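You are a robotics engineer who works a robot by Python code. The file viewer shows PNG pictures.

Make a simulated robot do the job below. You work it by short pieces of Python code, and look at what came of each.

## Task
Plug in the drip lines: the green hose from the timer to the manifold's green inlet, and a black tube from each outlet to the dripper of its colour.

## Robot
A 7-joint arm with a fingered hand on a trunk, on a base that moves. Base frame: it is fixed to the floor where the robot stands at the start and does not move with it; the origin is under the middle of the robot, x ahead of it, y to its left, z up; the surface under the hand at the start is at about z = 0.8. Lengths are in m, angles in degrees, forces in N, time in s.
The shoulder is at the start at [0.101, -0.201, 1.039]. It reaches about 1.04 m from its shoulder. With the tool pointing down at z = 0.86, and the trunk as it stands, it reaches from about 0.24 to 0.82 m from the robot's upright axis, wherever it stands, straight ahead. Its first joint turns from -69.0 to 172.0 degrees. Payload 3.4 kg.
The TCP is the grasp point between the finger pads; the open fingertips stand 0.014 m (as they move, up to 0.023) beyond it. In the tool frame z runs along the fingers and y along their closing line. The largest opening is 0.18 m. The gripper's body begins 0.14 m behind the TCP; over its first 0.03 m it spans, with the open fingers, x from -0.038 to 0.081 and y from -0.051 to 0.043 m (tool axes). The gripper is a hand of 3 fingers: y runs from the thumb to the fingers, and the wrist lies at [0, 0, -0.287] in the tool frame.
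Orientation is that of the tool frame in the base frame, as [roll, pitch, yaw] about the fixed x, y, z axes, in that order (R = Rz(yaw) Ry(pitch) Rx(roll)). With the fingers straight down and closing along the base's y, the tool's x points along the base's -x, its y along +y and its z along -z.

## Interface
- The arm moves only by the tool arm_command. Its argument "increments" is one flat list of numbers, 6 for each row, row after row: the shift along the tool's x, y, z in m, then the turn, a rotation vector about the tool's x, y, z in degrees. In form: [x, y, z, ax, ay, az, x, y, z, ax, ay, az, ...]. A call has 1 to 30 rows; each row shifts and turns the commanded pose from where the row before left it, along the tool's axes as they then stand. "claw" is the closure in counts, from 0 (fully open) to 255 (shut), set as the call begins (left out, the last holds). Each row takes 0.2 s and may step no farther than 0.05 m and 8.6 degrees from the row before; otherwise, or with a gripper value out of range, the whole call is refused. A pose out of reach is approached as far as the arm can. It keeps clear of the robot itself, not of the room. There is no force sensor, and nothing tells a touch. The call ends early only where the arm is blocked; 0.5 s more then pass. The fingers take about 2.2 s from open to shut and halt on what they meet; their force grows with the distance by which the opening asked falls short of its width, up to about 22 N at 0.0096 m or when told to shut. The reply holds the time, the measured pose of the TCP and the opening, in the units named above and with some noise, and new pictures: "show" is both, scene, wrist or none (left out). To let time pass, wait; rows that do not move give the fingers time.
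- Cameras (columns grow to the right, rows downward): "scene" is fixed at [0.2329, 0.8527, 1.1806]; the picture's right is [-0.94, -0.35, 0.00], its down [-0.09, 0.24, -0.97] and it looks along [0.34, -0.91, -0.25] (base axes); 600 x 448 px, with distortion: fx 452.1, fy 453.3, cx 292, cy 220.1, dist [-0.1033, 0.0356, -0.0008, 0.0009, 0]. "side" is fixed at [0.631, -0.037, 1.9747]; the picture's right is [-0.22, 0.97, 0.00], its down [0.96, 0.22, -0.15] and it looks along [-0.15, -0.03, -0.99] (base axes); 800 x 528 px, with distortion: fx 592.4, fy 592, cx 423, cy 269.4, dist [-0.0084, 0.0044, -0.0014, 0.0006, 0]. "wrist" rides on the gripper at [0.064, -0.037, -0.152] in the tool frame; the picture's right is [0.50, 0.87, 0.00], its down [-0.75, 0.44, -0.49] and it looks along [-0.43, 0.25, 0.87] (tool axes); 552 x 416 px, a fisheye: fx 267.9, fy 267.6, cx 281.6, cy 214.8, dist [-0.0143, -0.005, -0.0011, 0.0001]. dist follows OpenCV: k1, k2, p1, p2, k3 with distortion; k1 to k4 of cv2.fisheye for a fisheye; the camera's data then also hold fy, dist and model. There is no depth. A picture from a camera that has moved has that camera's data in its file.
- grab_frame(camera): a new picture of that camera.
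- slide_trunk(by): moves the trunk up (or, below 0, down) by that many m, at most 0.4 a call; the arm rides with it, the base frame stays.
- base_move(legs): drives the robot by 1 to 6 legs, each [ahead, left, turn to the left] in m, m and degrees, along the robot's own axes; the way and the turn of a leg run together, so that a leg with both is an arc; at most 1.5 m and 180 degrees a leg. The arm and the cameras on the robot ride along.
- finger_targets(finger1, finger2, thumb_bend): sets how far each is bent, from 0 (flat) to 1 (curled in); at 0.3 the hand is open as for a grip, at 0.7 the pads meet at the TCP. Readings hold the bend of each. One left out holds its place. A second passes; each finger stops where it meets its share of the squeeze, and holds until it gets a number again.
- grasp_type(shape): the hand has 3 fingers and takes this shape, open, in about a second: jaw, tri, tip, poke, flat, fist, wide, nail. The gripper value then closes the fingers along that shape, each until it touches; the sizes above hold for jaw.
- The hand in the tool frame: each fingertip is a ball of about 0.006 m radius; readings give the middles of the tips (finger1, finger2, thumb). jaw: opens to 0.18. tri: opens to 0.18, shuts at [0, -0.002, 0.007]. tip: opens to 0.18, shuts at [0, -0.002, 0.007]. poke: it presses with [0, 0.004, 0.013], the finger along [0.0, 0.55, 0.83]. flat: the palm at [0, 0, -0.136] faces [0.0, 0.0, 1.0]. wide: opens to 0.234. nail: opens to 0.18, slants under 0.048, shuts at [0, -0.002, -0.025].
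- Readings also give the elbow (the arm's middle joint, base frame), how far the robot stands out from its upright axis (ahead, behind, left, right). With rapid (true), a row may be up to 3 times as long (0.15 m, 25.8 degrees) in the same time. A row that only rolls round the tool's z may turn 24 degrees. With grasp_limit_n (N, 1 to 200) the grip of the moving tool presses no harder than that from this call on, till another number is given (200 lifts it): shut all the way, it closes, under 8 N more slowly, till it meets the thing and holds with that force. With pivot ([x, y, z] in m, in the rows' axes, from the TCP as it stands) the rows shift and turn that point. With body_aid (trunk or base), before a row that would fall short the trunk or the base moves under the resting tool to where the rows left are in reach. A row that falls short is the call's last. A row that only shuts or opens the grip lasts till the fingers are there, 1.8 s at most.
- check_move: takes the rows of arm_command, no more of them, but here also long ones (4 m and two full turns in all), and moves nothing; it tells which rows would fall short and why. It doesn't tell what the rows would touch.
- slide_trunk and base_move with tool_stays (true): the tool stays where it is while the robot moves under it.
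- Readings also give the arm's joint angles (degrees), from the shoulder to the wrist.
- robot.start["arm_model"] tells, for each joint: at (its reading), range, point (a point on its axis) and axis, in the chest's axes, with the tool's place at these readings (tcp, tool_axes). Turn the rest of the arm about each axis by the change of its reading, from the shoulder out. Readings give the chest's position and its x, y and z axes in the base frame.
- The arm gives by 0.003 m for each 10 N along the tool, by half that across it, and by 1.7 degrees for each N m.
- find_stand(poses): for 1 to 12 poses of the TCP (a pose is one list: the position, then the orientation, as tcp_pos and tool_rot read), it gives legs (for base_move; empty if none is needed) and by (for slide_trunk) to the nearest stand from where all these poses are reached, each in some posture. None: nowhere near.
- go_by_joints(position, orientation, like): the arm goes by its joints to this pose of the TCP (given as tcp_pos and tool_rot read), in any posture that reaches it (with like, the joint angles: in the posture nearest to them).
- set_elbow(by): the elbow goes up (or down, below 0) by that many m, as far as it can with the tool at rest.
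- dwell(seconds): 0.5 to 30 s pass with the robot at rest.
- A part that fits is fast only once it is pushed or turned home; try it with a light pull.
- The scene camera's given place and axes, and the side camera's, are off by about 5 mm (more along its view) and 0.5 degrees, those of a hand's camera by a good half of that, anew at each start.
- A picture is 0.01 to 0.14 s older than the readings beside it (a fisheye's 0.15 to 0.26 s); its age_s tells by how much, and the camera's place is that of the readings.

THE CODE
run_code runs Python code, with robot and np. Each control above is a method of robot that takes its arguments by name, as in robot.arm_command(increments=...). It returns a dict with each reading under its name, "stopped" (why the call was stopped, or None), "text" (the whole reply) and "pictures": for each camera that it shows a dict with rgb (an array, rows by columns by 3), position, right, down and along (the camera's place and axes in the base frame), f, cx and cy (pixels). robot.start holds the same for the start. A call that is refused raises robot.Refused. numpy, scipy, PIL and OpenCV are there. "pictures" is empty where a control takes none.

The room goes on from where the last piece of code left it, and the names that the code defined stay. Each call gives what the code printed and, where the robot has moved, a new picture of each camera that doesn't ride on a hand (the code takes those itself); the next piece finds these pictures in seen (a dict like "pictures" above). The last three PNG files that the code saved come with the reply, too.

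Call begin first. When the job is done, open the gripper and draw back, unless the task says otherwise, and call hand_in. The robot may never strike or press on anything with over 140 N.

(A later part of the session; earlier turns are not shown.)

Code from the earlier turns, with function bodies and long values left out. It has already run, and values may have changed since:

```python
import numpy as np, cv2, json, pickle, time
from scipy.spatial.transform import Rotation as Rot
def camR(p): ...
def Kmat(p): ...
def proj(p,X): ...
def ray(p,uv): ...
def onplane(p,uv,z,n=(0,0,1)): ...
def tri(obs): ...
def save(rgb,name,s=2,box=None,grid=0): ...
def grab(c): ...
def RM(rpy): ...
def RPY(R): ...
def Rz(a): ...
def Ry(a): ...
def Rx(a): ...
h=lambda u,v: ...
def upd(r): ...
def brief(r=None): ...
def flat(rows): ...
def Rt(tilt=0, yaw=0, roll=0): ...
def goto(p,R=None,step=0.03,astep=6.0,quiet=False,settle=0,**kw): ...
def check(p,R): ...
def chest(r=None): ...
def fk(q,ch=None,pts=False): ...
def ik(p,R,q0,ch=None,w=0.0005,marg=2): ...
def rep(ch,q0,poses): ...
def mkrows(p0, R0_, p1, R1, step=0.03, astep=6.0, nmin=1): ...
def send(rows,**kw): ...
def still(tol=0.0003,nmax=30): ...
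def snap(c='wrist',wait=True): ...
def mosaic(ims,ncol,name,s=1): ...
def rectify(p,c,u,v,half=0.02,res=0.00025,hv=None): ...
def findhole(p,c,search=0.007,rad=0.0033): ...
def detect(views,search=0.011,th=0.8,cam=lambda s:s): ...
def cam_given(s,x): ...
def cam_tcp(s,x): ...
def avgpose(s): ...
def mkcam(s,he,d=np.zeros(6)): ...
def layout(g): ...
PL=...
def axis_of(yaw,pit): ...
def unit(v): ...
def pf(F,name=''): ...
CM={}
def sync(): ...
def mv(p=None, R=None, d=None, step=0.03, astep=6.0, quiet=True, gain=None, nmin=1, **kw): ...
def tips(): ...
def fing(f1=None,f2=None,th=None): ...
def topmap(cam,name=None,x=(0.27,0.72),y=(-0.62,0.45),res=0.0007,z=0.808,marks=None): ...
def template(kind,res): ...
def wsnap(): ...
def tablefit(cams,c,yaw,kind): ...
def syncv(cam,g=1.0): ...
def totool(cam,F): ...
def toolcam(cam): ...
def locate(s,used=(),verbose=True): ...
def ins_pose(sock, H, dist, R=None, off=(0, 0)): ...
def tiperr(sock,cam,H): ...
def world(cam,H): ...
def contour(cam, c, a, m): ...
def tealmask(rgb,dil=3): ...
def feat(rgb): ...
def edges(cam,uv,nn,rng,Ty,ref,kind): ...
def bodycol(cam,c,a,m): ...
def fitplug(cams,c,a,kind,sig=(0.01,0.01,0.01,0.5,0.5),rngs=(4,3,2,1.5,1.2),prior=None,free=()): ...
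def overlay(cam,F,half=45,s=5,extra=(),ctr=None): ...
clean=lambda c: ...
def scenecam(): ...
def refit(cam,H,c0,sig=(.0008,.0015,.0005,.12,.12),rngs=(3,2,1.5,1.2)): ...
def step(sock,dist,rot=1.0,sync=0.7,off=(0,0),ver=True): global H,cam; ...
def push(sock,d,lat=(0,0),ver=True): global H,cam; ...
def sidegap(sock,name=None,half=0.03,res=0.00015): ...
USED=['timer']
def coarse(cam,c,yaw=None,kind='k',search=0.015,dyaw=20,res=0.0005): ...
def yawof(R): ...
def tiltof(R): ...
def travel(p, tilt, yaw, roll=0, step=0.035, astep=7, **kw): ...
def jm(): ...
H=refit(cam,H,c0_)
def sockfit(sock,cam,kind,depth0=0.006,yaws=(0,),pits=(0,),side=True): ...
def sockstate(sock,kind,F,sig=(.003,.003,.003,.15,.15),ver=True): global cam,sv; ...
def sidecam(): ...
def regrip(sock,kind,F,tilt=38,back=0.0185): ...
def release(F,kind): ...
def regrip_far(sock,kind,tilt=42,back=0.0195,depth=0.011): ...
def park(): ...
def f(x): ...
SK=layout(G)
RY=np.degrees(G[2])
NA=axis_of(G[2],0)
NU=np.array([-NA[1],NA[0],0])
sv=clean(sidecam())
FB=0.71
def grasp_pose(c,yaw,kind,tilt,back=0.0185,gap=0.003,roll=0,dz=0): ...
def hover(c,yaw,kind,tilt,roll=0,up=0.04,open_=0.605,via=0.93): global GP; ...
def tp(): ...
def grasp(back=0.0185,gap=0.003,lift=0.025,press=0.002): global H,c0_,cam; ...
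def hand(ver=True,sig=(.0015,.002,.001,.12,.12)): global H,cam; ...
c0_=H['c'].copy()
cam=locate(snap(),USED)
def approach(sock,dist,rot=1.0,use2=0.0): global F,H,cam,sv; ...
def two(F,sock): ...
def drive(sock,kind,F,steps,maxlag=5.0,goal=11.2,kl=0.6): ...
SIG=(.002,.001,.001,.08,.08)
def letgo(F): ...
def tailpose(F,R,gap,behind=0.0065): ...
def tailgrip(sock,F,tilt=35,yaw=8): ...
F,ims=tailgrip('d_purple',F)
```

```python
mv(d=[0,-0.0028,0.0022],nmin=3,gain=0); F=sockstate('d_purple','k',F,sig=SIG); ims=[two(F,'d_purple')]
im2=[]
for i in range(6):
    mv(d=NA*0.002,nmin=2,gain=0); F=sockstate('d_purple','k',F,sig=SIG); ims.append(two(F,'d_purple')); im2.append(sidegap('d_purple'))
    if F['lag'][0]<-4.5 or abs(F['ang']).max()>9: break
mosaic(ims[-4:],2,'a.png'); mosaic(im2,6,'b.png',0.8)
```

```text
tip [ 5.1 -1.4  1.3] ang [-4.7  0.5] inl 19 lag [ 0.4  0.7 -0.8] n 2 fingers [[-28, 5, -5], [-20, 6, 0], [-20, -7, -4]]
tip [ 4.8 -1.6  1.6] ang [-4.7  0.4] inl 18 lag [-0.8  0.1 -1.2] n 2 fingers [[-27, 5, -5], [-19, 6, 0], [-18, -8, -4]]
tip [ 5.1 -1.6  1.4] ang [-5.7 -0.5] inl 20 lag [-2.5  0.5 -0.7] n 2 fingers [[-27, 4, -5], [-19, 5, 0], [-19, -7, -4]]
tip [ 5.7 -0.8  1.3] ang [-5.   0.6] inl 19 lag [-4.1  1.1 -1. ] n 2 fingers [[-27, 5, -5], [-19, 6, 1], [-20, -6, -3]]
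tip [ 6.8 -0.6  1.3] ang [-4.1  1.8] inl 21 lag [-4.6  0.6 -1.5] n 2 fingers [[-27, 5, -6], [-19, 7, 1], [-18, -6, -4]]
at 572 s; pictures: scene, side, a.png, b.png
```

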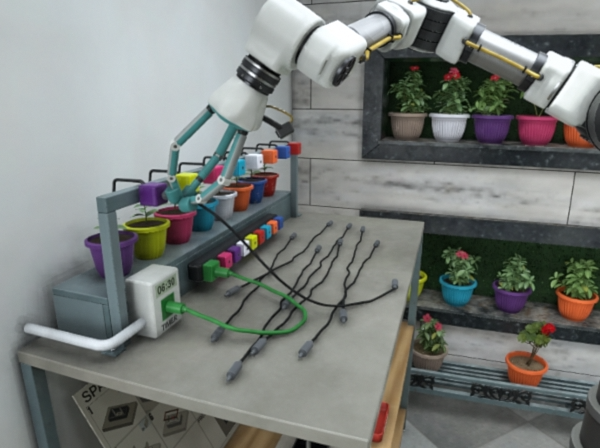

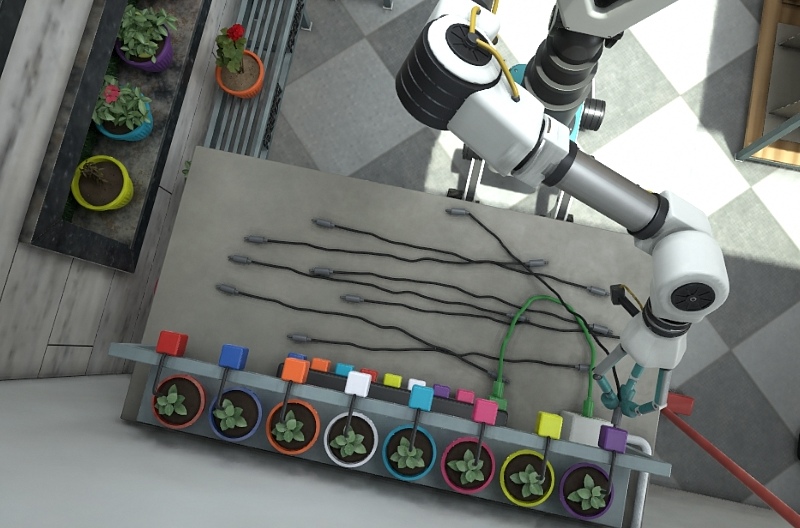

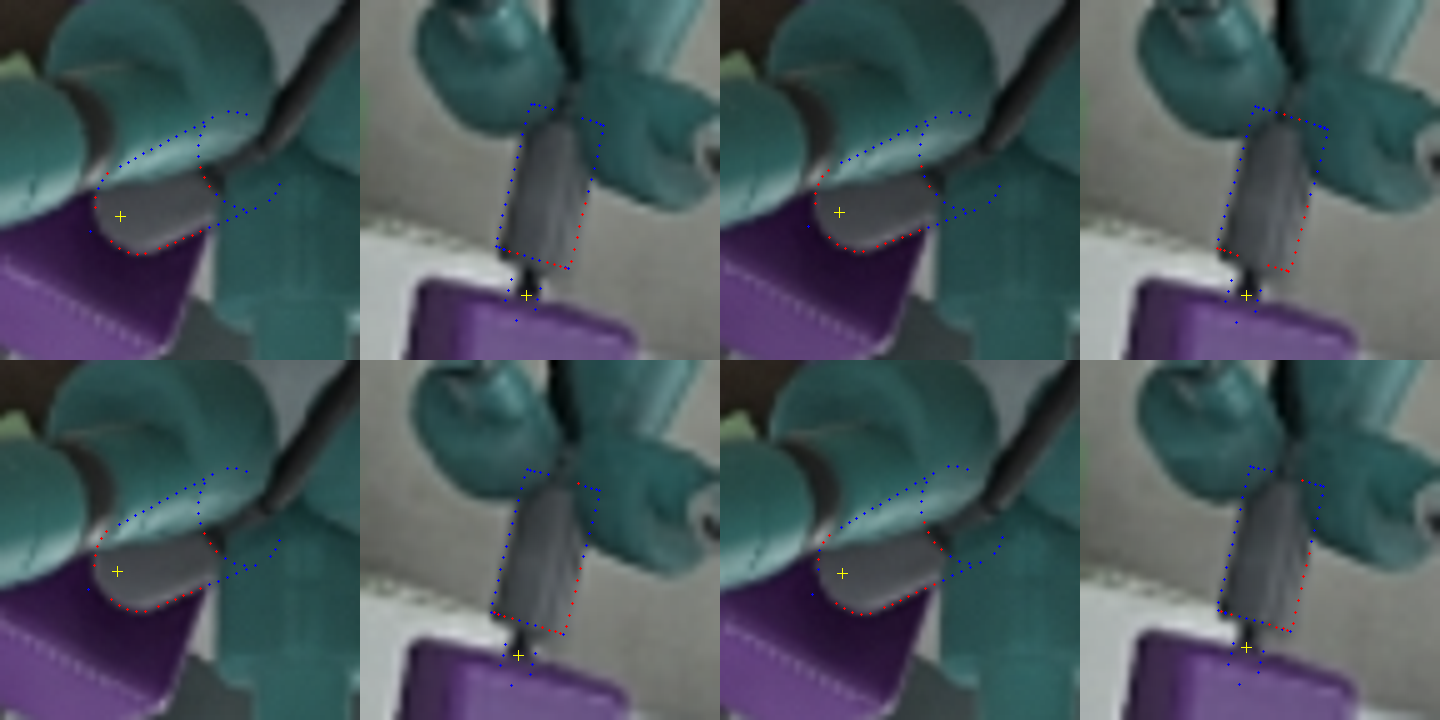

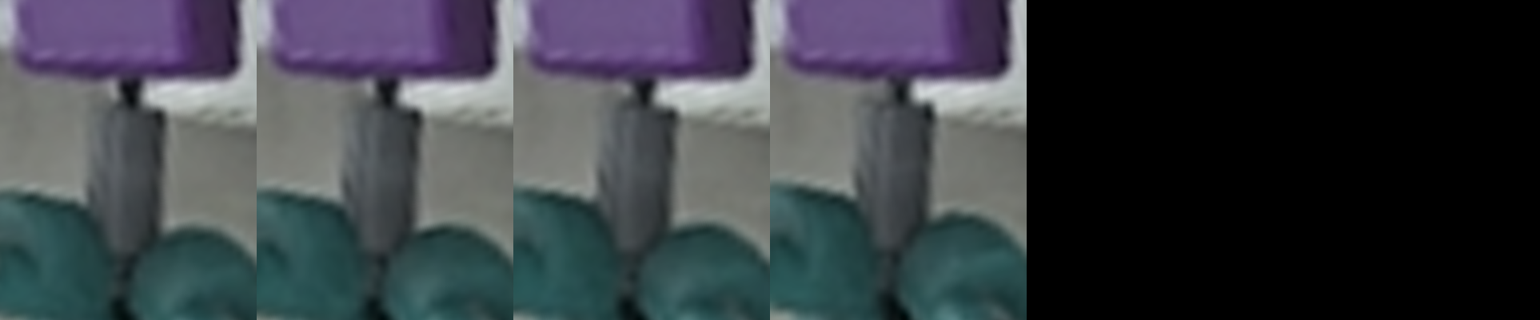

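```python
ims=[]; im2=[]
mv(d=[0,-0.0015,-0.0005],nmin=3,gain=0); F=sockstate('d_purple','k',F,sig=SIG)
for i in range(6):
    mv(d=NA*0.002,nmin=2,gain=0); G_=dict(F); G_['c']=F['c']+NA*0.001; F=sockstate('d_purple','k',G_,sig=SIG); ims.append(two(F,'d_purple')); im2.append(sidegap('d_purple')); print(tp())
    if F['lag'][0]<-7.5 or abs(F['ang']).max()>9: break
mosaic(ims[-4:],2,'a.png'); mosaic(im2,6,'b.png',0.8)
```

```text
tip [ 6.7 -1.3  1.2] ang [-5.1  2. ] inl 20 lag [-4.4  1.4 -1.5] n 2 fingers [[-26, 4, -6], [-19, 6, 0], [-18, -7, -5]]
tip [ 9.5 -0.6  1. ] ang [-3.4  1. ] inl 18 lag [-3.7  1.1 -1.8] n 2 fingers [[-27, 4, -7], [-21, 4, -2], [-20, -7, -3]]
[6.7, 5.4, 7.1, -0.6, 4.5, 6.1, 0.2, -6.7, 5.8]
tip [11.6 -0.4  0.8] ang [-3.5  0.9] inl 22 lag [-4.   1.2 -1.6] n 2 fingers [[-27, 4, -7], [-21, 4, -2], [-20, -7, -2]]
[6.7, 5.4, 7.1, -0.6, 4.5, 6.1, 0.2, -6.7, 5.8]
tip [12.3  0.1  0.6] ang [-2.2  0.6] inl 22 lag [-5.   1.  -1.5] n 2 fingers [[-27, 5, -7], [-21, 5, -2], [-20, -6, -2]]
[6.7, 5.4, 7.1, -0.6, 4.5, 6.1, 0.2, -6.7, 5.8]
tip [12.4  0.3  0.7] ang [-2.   0.9] inl 23 lag [-6.9  1.1 -1.4] n 2 fingers [[-27, 5, -7], [-21, 5, -2], [-20, -6, -2]]
[6.7, 5.4, 7.1, -0.6, 4.5, 6.1, 0.2, -6.7, 5.8]
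tip [12.1 -0.5  0.7] ang [-2.9  1. ] inl 19 lag [-8.   0.9 -3. ] n 2 fingers [[-26, 3, -8], [-21, 5, -2], [-18, -6, -5]]
[7.3, 4.4, 6.7, -1.0, 4.9, 4.5, 0.5, -6.3, 7.8]
at 581 s; pictures: scene, side, a.png, b.png
```

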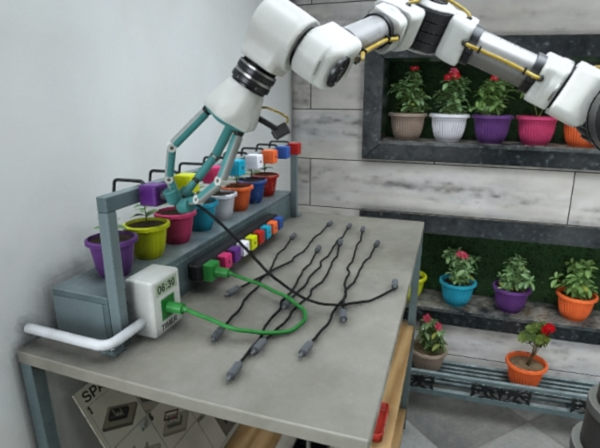

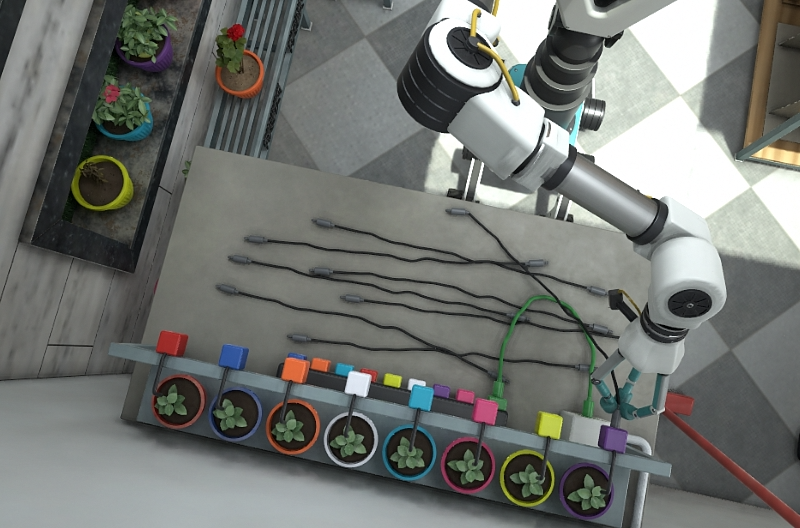

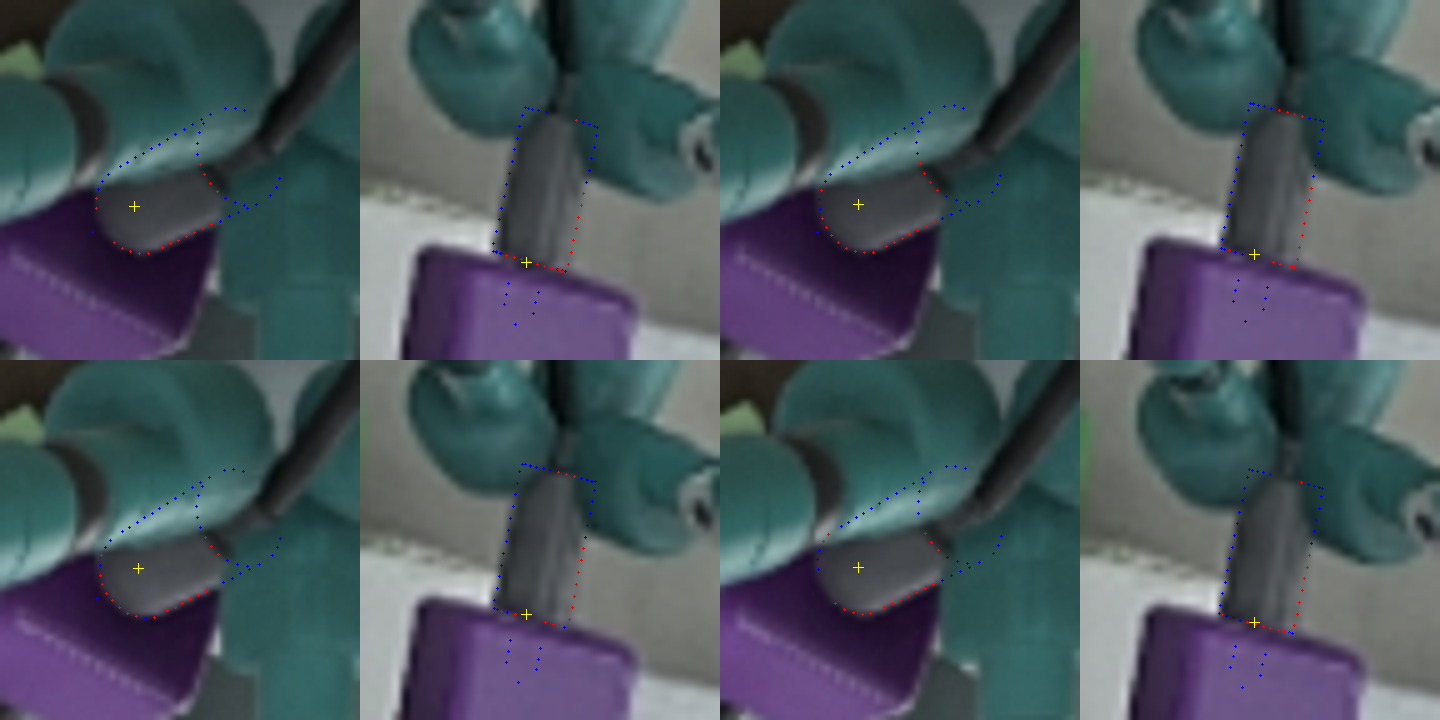

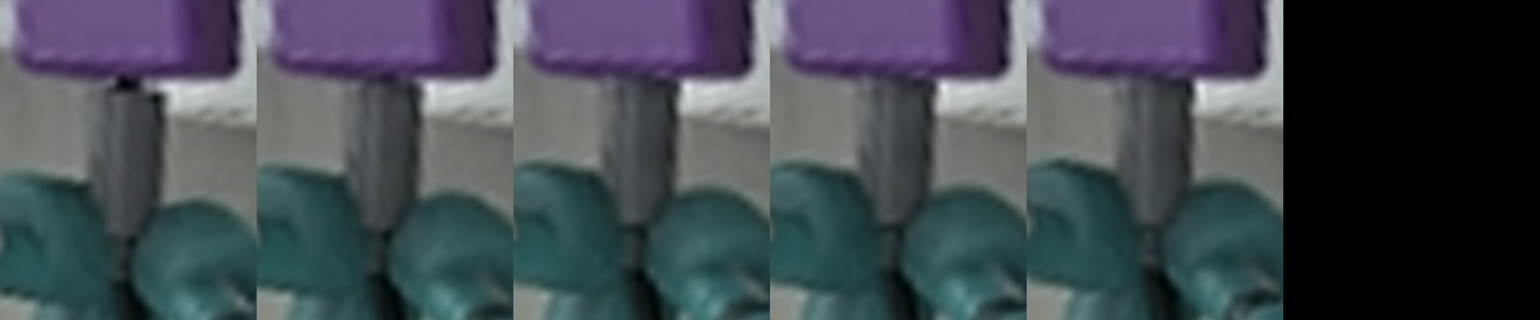

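```python
def away(F):
    mv(d=F['lag']/1000*[1,0.7,0.5]-NA*0.001,nmin=4,gain=0); fing(th=0.62); mv(d=CM['R']@[0,0.004,0],nmin=4,gain=0)
    mv(d=[-0.004,0,0.02],step=0.006,gain=0); mv(d=[-0.02,0,0.025],step=0.012,gain=0)
away(F); USED.append('d_purple'); F=sockstate('d_purple','k',F,sig=SIG); save(two(F,'d_purple'),'b.png',1.3)
mv([0.45,0.30,1.12],Rt(15,0)); park(); topmap(sidecam(),'a.png')
```

```text
tip [11.8 -0.9  4. ] ang [-0.3  6.2] inl 22 lag [ 0.5  1.1 -1.1] n 2 fingers [[-44, 9, 42], [-36, 10, 48], [-35, -17, 43]]
at 594 s; pictures: scene, side, b.png, a.png
```

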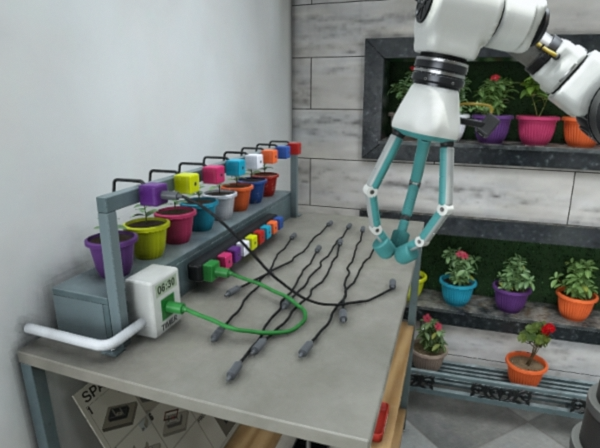

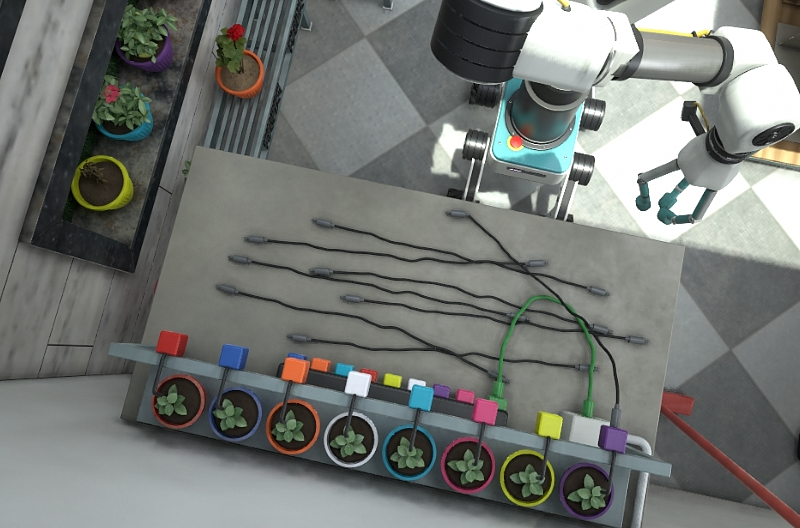

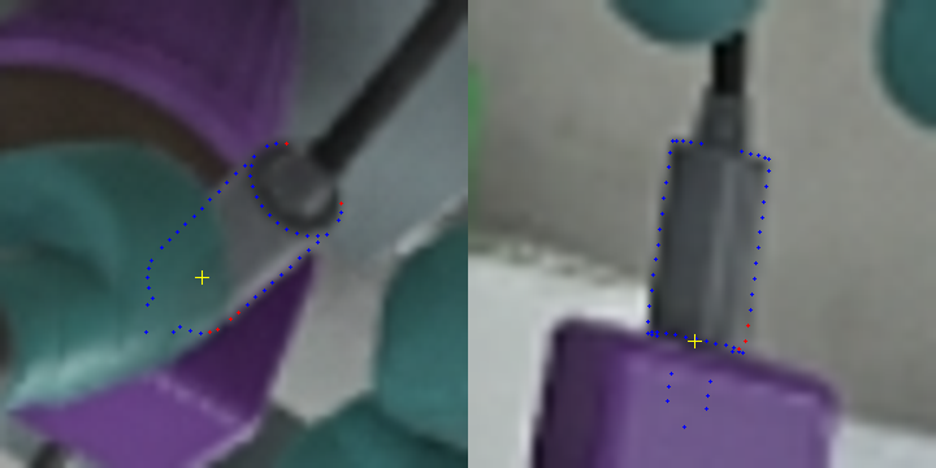

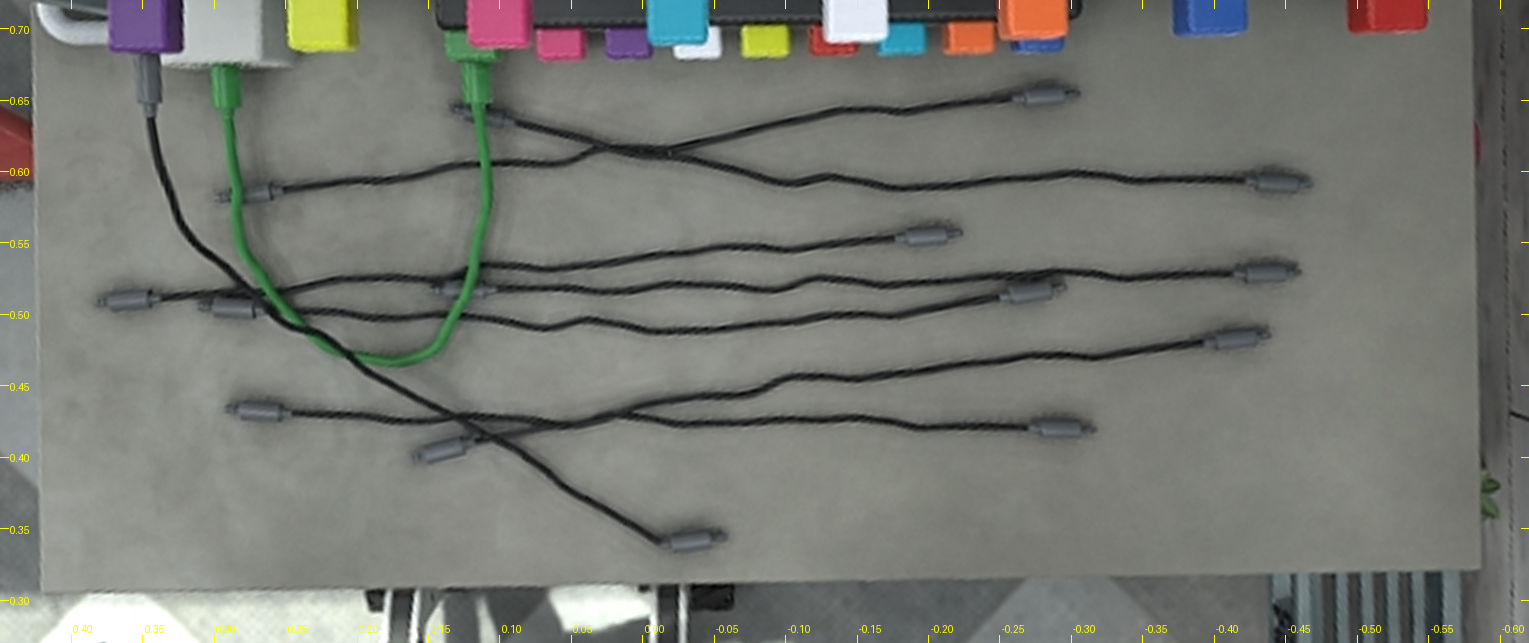

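```python
def pick(c,yaw,tilt=16,press=0.003,via=0.93,find=True,**kw):
    global c0_
    if find: sc,c,yaw=coarse(sidecam(),c,yaw,'k',search=0.012,dyaw=16); print('side %.3f'%sc,c,yaw)
    cam_,F_=hover(c,yaw,'k',tilt,via=via,**kw)
    assert F_['inl']>28,'poor fit'
    ims=[overlay(cam_,F_,36,6)]+grasp(press=press); c0_=H['c'].copy()
    mosaic(ims,4,'a.png')
    t=tips(); w=(t[0,1]+t[1,1])/2-t[2,1]; print('span %.1f'%(w*1000)); assert 0.019<w<0.028,'no grip'
def before(sock,dist=0.03):
    global cam
    hand(); p,R=ins_pose(sock,H,dist); mv(p,R,step=0.015,astep=4); im=hand()
    cam=locate(snap(),USED,verbose=False); print('before',tiperr(sock,cam,H),cam['n']); syncv(cam); return im
pick([0.342,-0.033],-83)
travel([0.44,-0.02,0.88],16,-50,step=0.025); hand()
travel([0.57,0.01,0.87],16,0,step=0.025)
im=before('m_purple'); save(cam['rgb'],'b.png',1.5)
```

```text
side 0.081 [ 0.3405 -0.033   0.8055] -83.0
hover c [ 0.3404 -0.0338  0.8055] yaw -82.7 pit -0.0 sd [0.08 0.18 0.2 ] [0.4 0.4] inl 34
score 0.096 shift [-0.1 -0.8 -0. ] J (array([ 123.9,   32.1, -127.5,  136.5,   91.9,  -74.7,   89. ]), np.float64(7.5)) elbow [0.2686, -0.2524, 1.3161]
down lag [ 0.8 -1.2  1.5]
in tool [ -2.7 -13.1  12.6] [-0.963  0.008  0.271] inl 30 tips [5.1, 2.2, 7.1, -4.3, 1.4, 5.7, 0.8, -29.0, 7.3]
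press lag [ 0.1 -0.8  1.7] [5.2, 1.3, 5.9, -4.3, 1.4, 5.7, -0.3, -28.5, 7.0]
closed c [-0.0046 -0.0108  0.0112] yaw 177.5 pit 14.0 sd [0.44 0.16 0.9 ] [0.4 0.5] inl 20
lag [-0.7 -0.   3.1] tips [5.2, 1.3, 5.9, -4.3, 1.4, 5.7, -0.4, -24.0, 10.0]
lifted c [-0.0049 -0.0093  0.0112] yaw 182.6 pit 20.7 sd [0.46 0.18 0.93] [0.5 0.6] inl 15
tips [1.3, 1.5, 4.8, -7.4, 2.5, 7.2, 0.2, -20.7, 11.0] [0.72, 0.69, 0.67]
span 22.7
H [-5.2 -9.8 11.5] 181.5 20.4 inl 14 [1.3, 1.5, 4.8, -7.4, 2.5, 7.2, 0.2, -20.7, 11.0] Jm 14
H [-5.3 -9.6 11.3] 182.1 20.1 inl 21 [1.3, 1.5, 4.8, -7.4, 2.5, 7.2, 0.2, -20.7, 11.0] Jm 26
H [-5.5 -9.6 11.4] 181.6 19.6 inl 15 [1.3, 1.5, 4.8, -7.4, 2.5, 7.2, 0.2, -20.7, 11.0] Jm 25
before (array([-30.2957,   0.4921,  -1.3667]), array([0.7476, 0.5485])) 5
at 624 s; pictures: scene, side, a.png, b.png
```

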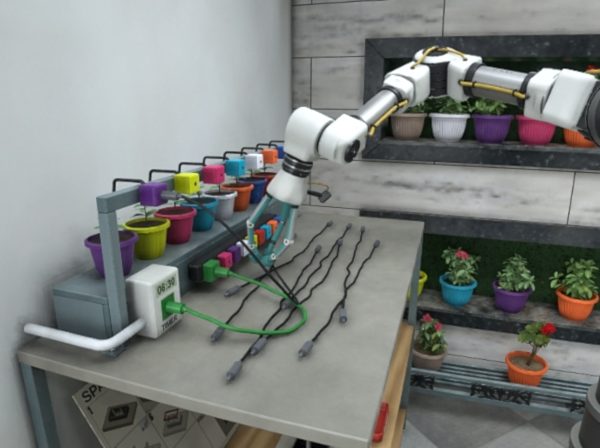

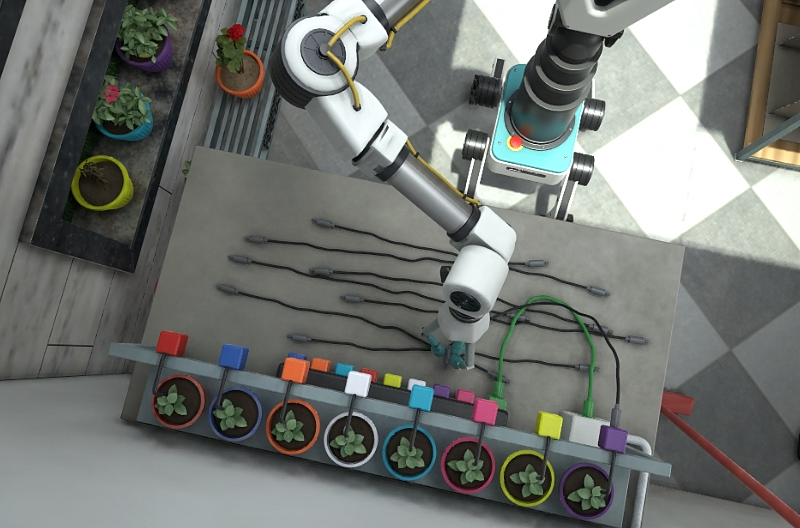

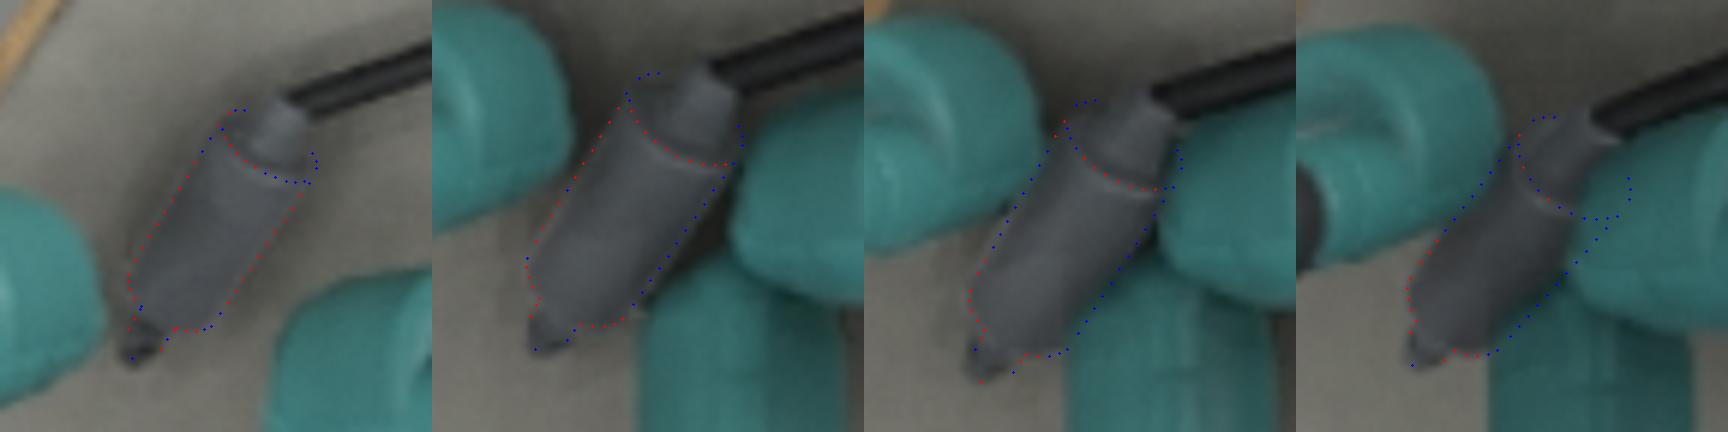

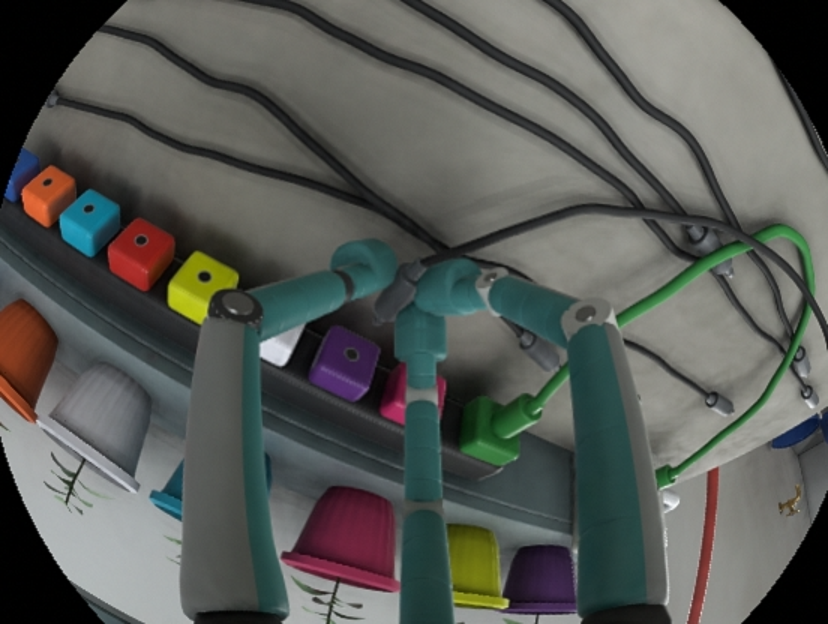

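```python
def approach(sock,dist,rot=1.0,offz=0.0006,blend=0.5):
    global H,cam,sv,F,c0_
    p,R=ins_pose(sock,H,dist)
    R=Rot.from_rotvec(rot*Rot.from_matrix(R@CM['R'].T).as_rotvec()).as_matrix()@CM['R']
    p,R=ins_pose(sock,H,dist,R,(0,offz)); mv(p,R,step=0.004,astep=1.5,gain=0,nmin=2)
    cam=clean(locate(snap(),USED,verbose=False)); H=refit(cam,H,c0_,sig=(.0015,.002,.001,.08,.08)); e,an=tiperr(sock,cam,H); lag=(cam['tp2']-CM['p'])*1000
    sv=clean(sidecam()); W_=world(cam,H); F=fitplug([sv,cam],W_['c'],W_['a'],H['kind'],sig=(.002,.002,.002,.1,.1),rngs=(2,1.5,1.2))
    H2=dict(F); H2['c'],H2['a']=totool(cam,F); e2,an2=tiperr(sock,cam,H2)
    print('d %.0f'%(dist*1000),'H',(H['c']*1000).round(1),'%.1f %.1f inl %.0f'%(H['yaw']%360,H['pit'],H['inl']),'tip',e.round(1),an.round(1),'| two',e2.round(1),an2.round(1),'inl %.0f'%F['inl'],'lag',lag.round(1),'n',cam['n'])
    im=np.hstack([overlay(cam,W_,36,5,extra=[SK[sock]]),overlay(sv,F,22,8.2,extra=[SK[sock]])[:360,:360]])
    if np.linalg.norm(e2-e)<4:
        H=dict(H); H['c']=H['c']*(1-blend)+H2['c']*blend; H['a']=unit(H['a']*(1-blend)+H2['a']*blend); c0_=c0_*0.5+H['c']*0.5
    syncv(cam,0.7); return im
def start(sock):
    global F
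    ims=[approach(sock,0.012),approach(sock,0.005,0.5),approach(sock,0.0035,0)]
    p,R=ins_pose(sock,H,0.003,CM['R'],(0,0.0006)); corr=(p-CM['p'])*1000; print('corr',corr.round(1))
    if np.hypot(*corr[1:])>1.5: ims.append(approach(sock,0.0035,0)); p,R=ins_pose(sock,H,0.003,CM['R'],(0,0.0006))
    mv(p,R,nmin=2,gain=0); F=world(dict(tp2=CM['p'],tR2=CM['R']),H); F.pop('tip',None); F.pop('lag',None)
    F,i2=drive(sock,'k',F,[0.003,0.0025,0.0025,0.002,0.002,0.002],maxlag=1.8,goal=7.5,kl=0.3)
    mosaic([ims[0],ims[-1],i2[min(1,len(i2)-1)],i2[-1]],2,'a.png')
start('m_purple')
```

```text
d 12 H [ -5.5 -10.   11. ] 182.9 18.9 inl 18 tip [-11.7  -1.2   1.9] [-1.6  0.7] | two [-10.4  -0.6   1.1] [-0.8  1.7] inl 15 lag [ 0.4 -0.1  0.7] n 5
d 5 H [ -5.9 -10.   11.6] 182.5 18.2 inl 19 tip [-5.7 -0.1  0.2] [-0.6  1. ] | two [-3.8  0.4 -1.2] [-0.4  2.1] inl 17 lag [-0.6  0.1 -0.8] n 4
d 4 H [-6.1 -9.9 12.2] 182.9 18.4 inl 19 tip [-4.1 -0.4  0.8] [-1.   0.7] | two [-2.9  0.1 -0. ] [-0.6  1.5] inl 14 lag [ 0.  -0.   0.1] n 4
corr [0.5 0.2 0.2]
tip [0.5 0.3 0.8] ang [-0.9  1.4] inl 18 lag [0.1 0.3 0.4] n 4 fingers [[-11, 11, 6], [-2, 12, 6], [-7, -11, 0]]
tip [ 1.8 -1.   1.7] ang [-2.5  3.6] inl 16 lag [-0.8 -0.5  0.1] n 4 fingers [[-11, 10, 6], [-2, 12, 6], [-6, -12, 0]]
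tip [ 4.2 -0.9  1.2] ang [-4.3  4. ] inl 13 lag [-1.2  0.4  0.1] n 4 fingers [[-11, 10, 7], [-2, 12, 7], [-6, -12, 1]]
tip [5.4 0.7 0.2] ang [-1.2  1.2] inl 14 lag [-0.8 -0.6 -0.1] n 4 fingers [[-10, 9, 6], [-1, 11, 6], [-6, -13, 0]]
tip [ 6.4 -1.3  1.2] ang [-3.7  2.8] inl 16 lag [-2.1 -0.1  0.5] n 4 fingers [[-10, 10, 6], [-1, 12, 6], [-5, -12, 1]]
at 636 s; pictures: scene, side, a.png
```

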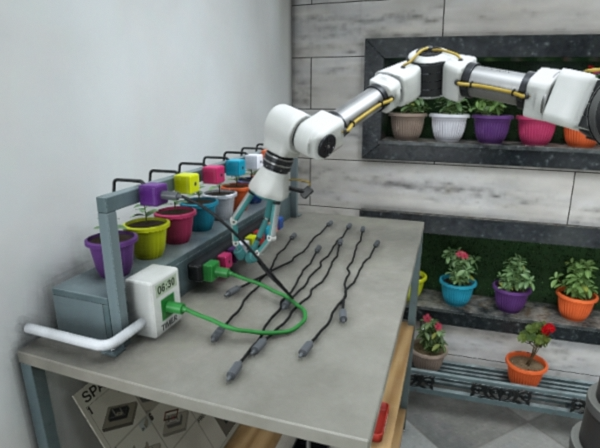

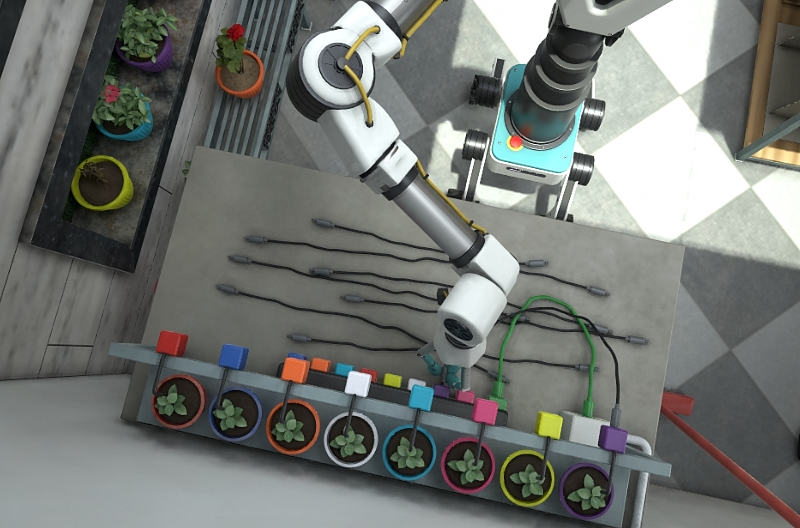

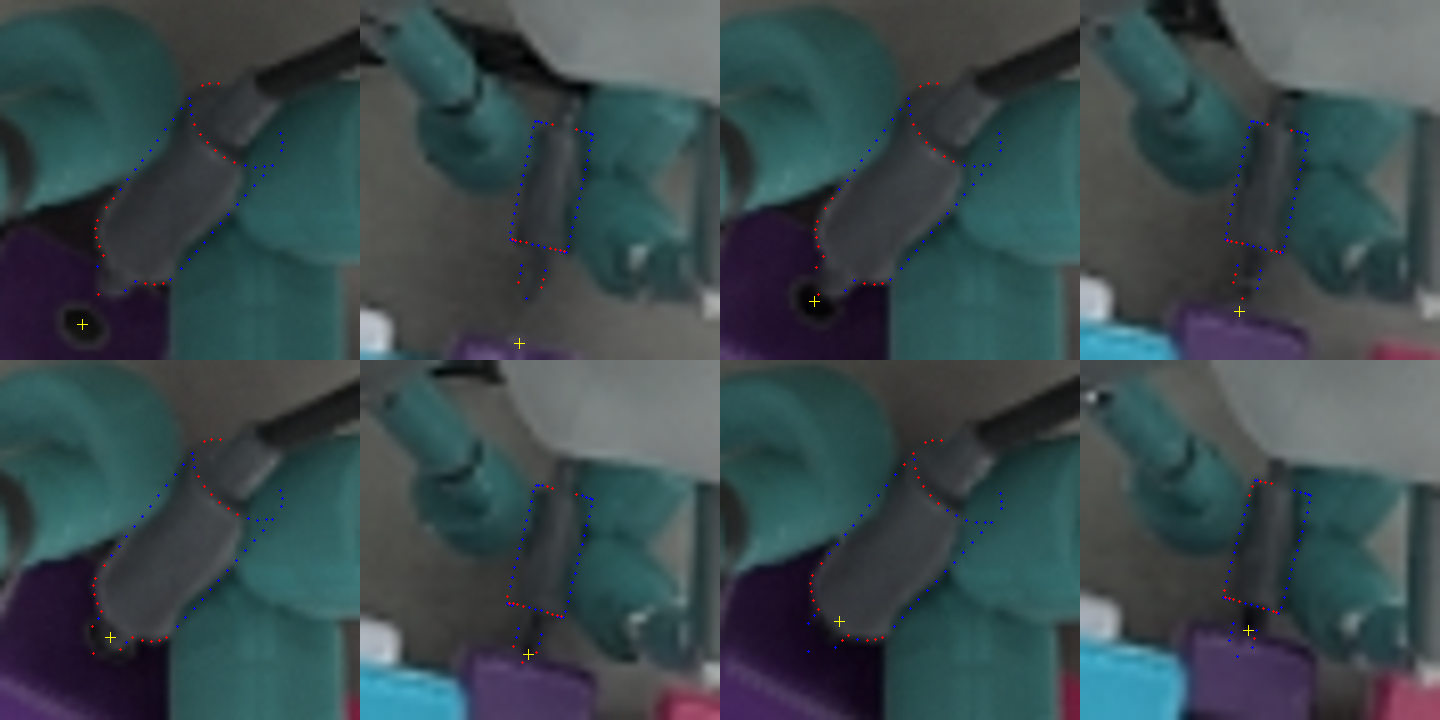

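```python
def home(sock,F,tilt=35,yaw=8,first=True):
    if first: letgo(F); F=sockstate(sock,'k',F,sig=SIG)
    R=Rt(tilt,RY+yaw); mv(tailpose(F,R,0.006),R,step=0.004,astep=3,gain=0)
    F=sockstate(sock,'k',F,sig=SIG); syncv(cam); ims=[two(F,sock)]
    if F['tip'][0]<3.5 or abs(F['ang']).max()>14 or F['inl']<15: print('check by eye'); save(ims[0],'a.png',1.5); return F
    F0=F
    mv(tailpose(F,R,0.0005)-NU*np.clip(-F['ang'][0],-3,3)*0.0003,R,step=0.003,gain=0); fing(th=0.675); mv(d=-NU*0.0022+[0,0,0.0008],nmin=2,gain=0); fing(th=FB); mv(d=-NU*0.001,nmin=2,gain=0)
    F=sockstate(sock,'k',F,sig=SIG); ims.append(two(F,sock)); im2=[]
    for i in range(10):
        old=F['tip'][0]
        mv(d=NA*0.002+F['lag']/1000*[0,0.3,0.3],nmin=2,gain=0); G_=dict(F); G_['c']=F['c']+NA*0.001; F=sockstate(sock,'k',G_,sig=SIG); im2.append(sidegap(sock))
        if F['lag'][0]<-7.0 or abs(F['ang']).max()>11 or (F['tip'][0]>11.3 and F['lag'][0]<-5.5): break
    ims.append(two(F,sock)); mosaic(ims,3,'a.png',0.75); mosaic(im2[-6:],6,'b.png',0.7); return F
F=home('m_purple',F)
```

```text
tip [ 6.7 -0.1  1.8] ang [1.4 5.4] inl 26 lag [ 0.4 -0.1  0.8] n 4 fingers [[-13, 16, 6], [-2, 16, 8], [-7, -14, 6]]
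tip [ 6.4 -0.3  1. ] ang [1.  3.5] inl 30 lag [-0.6  0.8  0.7] n 3 fingers [[-29, 15, -2], [-21, 15, 4], [-21, -14, 0]]
tip [5.2 0.4 0.8] ang [ 1.7 -1.8] inl 19 lag [ 0.7 -0.8 -1. ] n 4 fingers [[-26, 7, -7], [-19, 7, -1], [-20, -5, -5]]
tip [ 5.8 -0.4  1.1] ang [-0.1 -0.6] inl 17 lag [-0.8 -0.9 -1.2] n 4 fingers [[-27, 7, -7], [-21, 6, -2], [-20, -6, -5]]
tip [ 6.5 -0.5  0.7] ang [-0.9 -1.6] inl 20 lag [-1.3 -1.  -1.3] n 4 fingers [[-26, 6, -8], [-20, 6, -2], [-20, -5, -5]]
tip [ 6.7 -1.1  0.9] ang [-2.5 -1.4] inl 21 lag [-2.7 -0.5 -0.8] n 4 fingers [[-25, 6, -8], [-20, 5, -2], [-20, -5, -5]]
tip [ 7.4 -0.4  1. ] ang [-0.7  0.6] inl 19 lag [-3.3 -0.6 -1.4] n 4 fingers [[-26, 6, -7], [-20, 6, -3], [-18, -6, -5]]
tip [ 7.6 -0.4  1.1] ang [-0.4  0.8] inl 19 lag [-4.8 -0.5 -1.3] n 4 fingers [[-25, 6, -7], [-20, 6, -3], [-18, -5, -5]]
tip [10.7 -0.6  1.7] ang [-1.1  1.6] inl 18 lag [-3.4 -0.  -1.3] n 5 fingers [[-25, 6, -7], [-19, 6, -3], [-18, -5, -5]]
tip [11.1 -0.4  1.5] ang [-1.   1.6] inl 16 lag [-5.1  0.2 -0.9] n 5 fingers [[-25, 6, -7], [-20, 6, -4], [-18, -4, -5]]
tip [11.5 -0.7  1.1] ang [-1.8  1.2] inl 19 lag [-4.9 -0.7 -2.7] n 4 fingers [[-24, 6, -11], [-20, 5, -4], [-18, -4, -5]]
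tip [11.3 -0.9  0.9] ang [-2.5  0.5] inl 18 lag [-6.7 -0.6 -1.8] n 4 fingers [[-24, 5, -11], [-19, 5, -5], [-17, -4, -6]]
tip [10.9 -0.8  1.4] ang [-1.8  1.7] inl 18 lag [-8.3 -0.2 -1.9] n 4 fingers [[-23, 6, -11], [-20, 6, -4], [-17, -4, -6]]
at 664 s; pictures: scene, side, a.png, b.png
```

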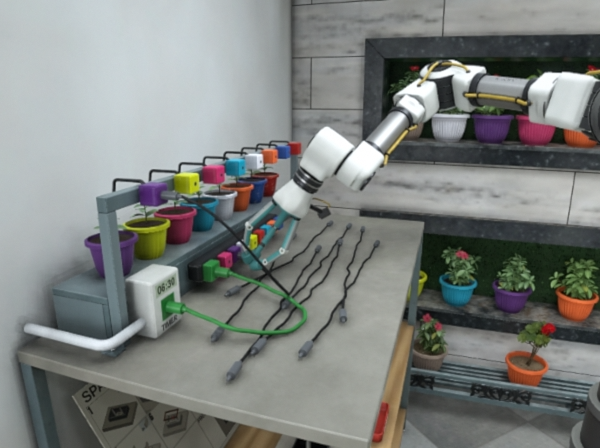

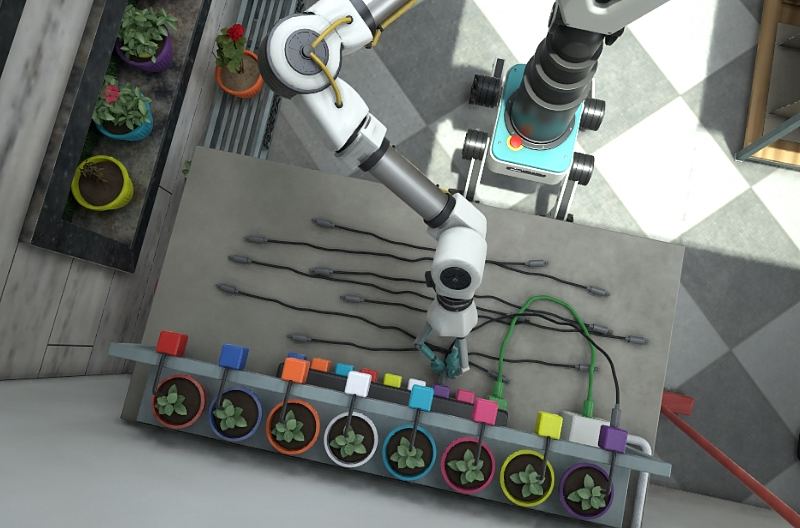

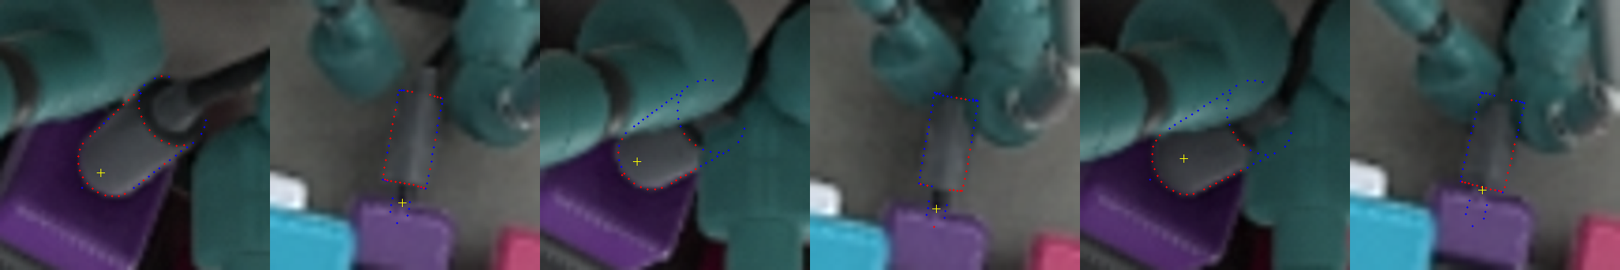

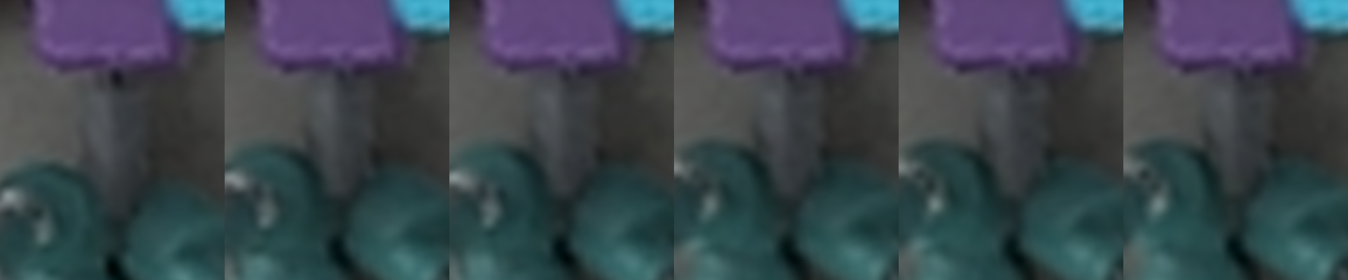

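```python
def finish(sock):
    global F
    away(F); USED.append(sock); F['c']=SK[sock]-NA*0.0142; F['a']=NA; F=sockstate(sock,'k',F,sig=SIG); return two(F,sock)
im=finish('m_purple')
travel([0.50,0.0,0.93],10,0); travel([0.42,0.03,0.86],0,0); c_=wsnap()
save(rectify(c_,[0.425,0.04,0.803],[0,-1,0],[-1,0,0],0.11,0.0002,0.035),'b.png',1); save(im,'c.png',1)
travel([0.40,0.05,0.97],10,0); park(); topmap(sidecam(),'a.png')
```

```text
tip [12.  -2.  -3.3] ang [-4.  -4.2] inl 14 lag [ 0.3 -0.3 -0.9] n 5 fingers [[-50, 3, 34], [-44, 5, 40], [-41, -21, 36]]
at 680 s; pictures: scene, side, b.png, c.png, a.png
```

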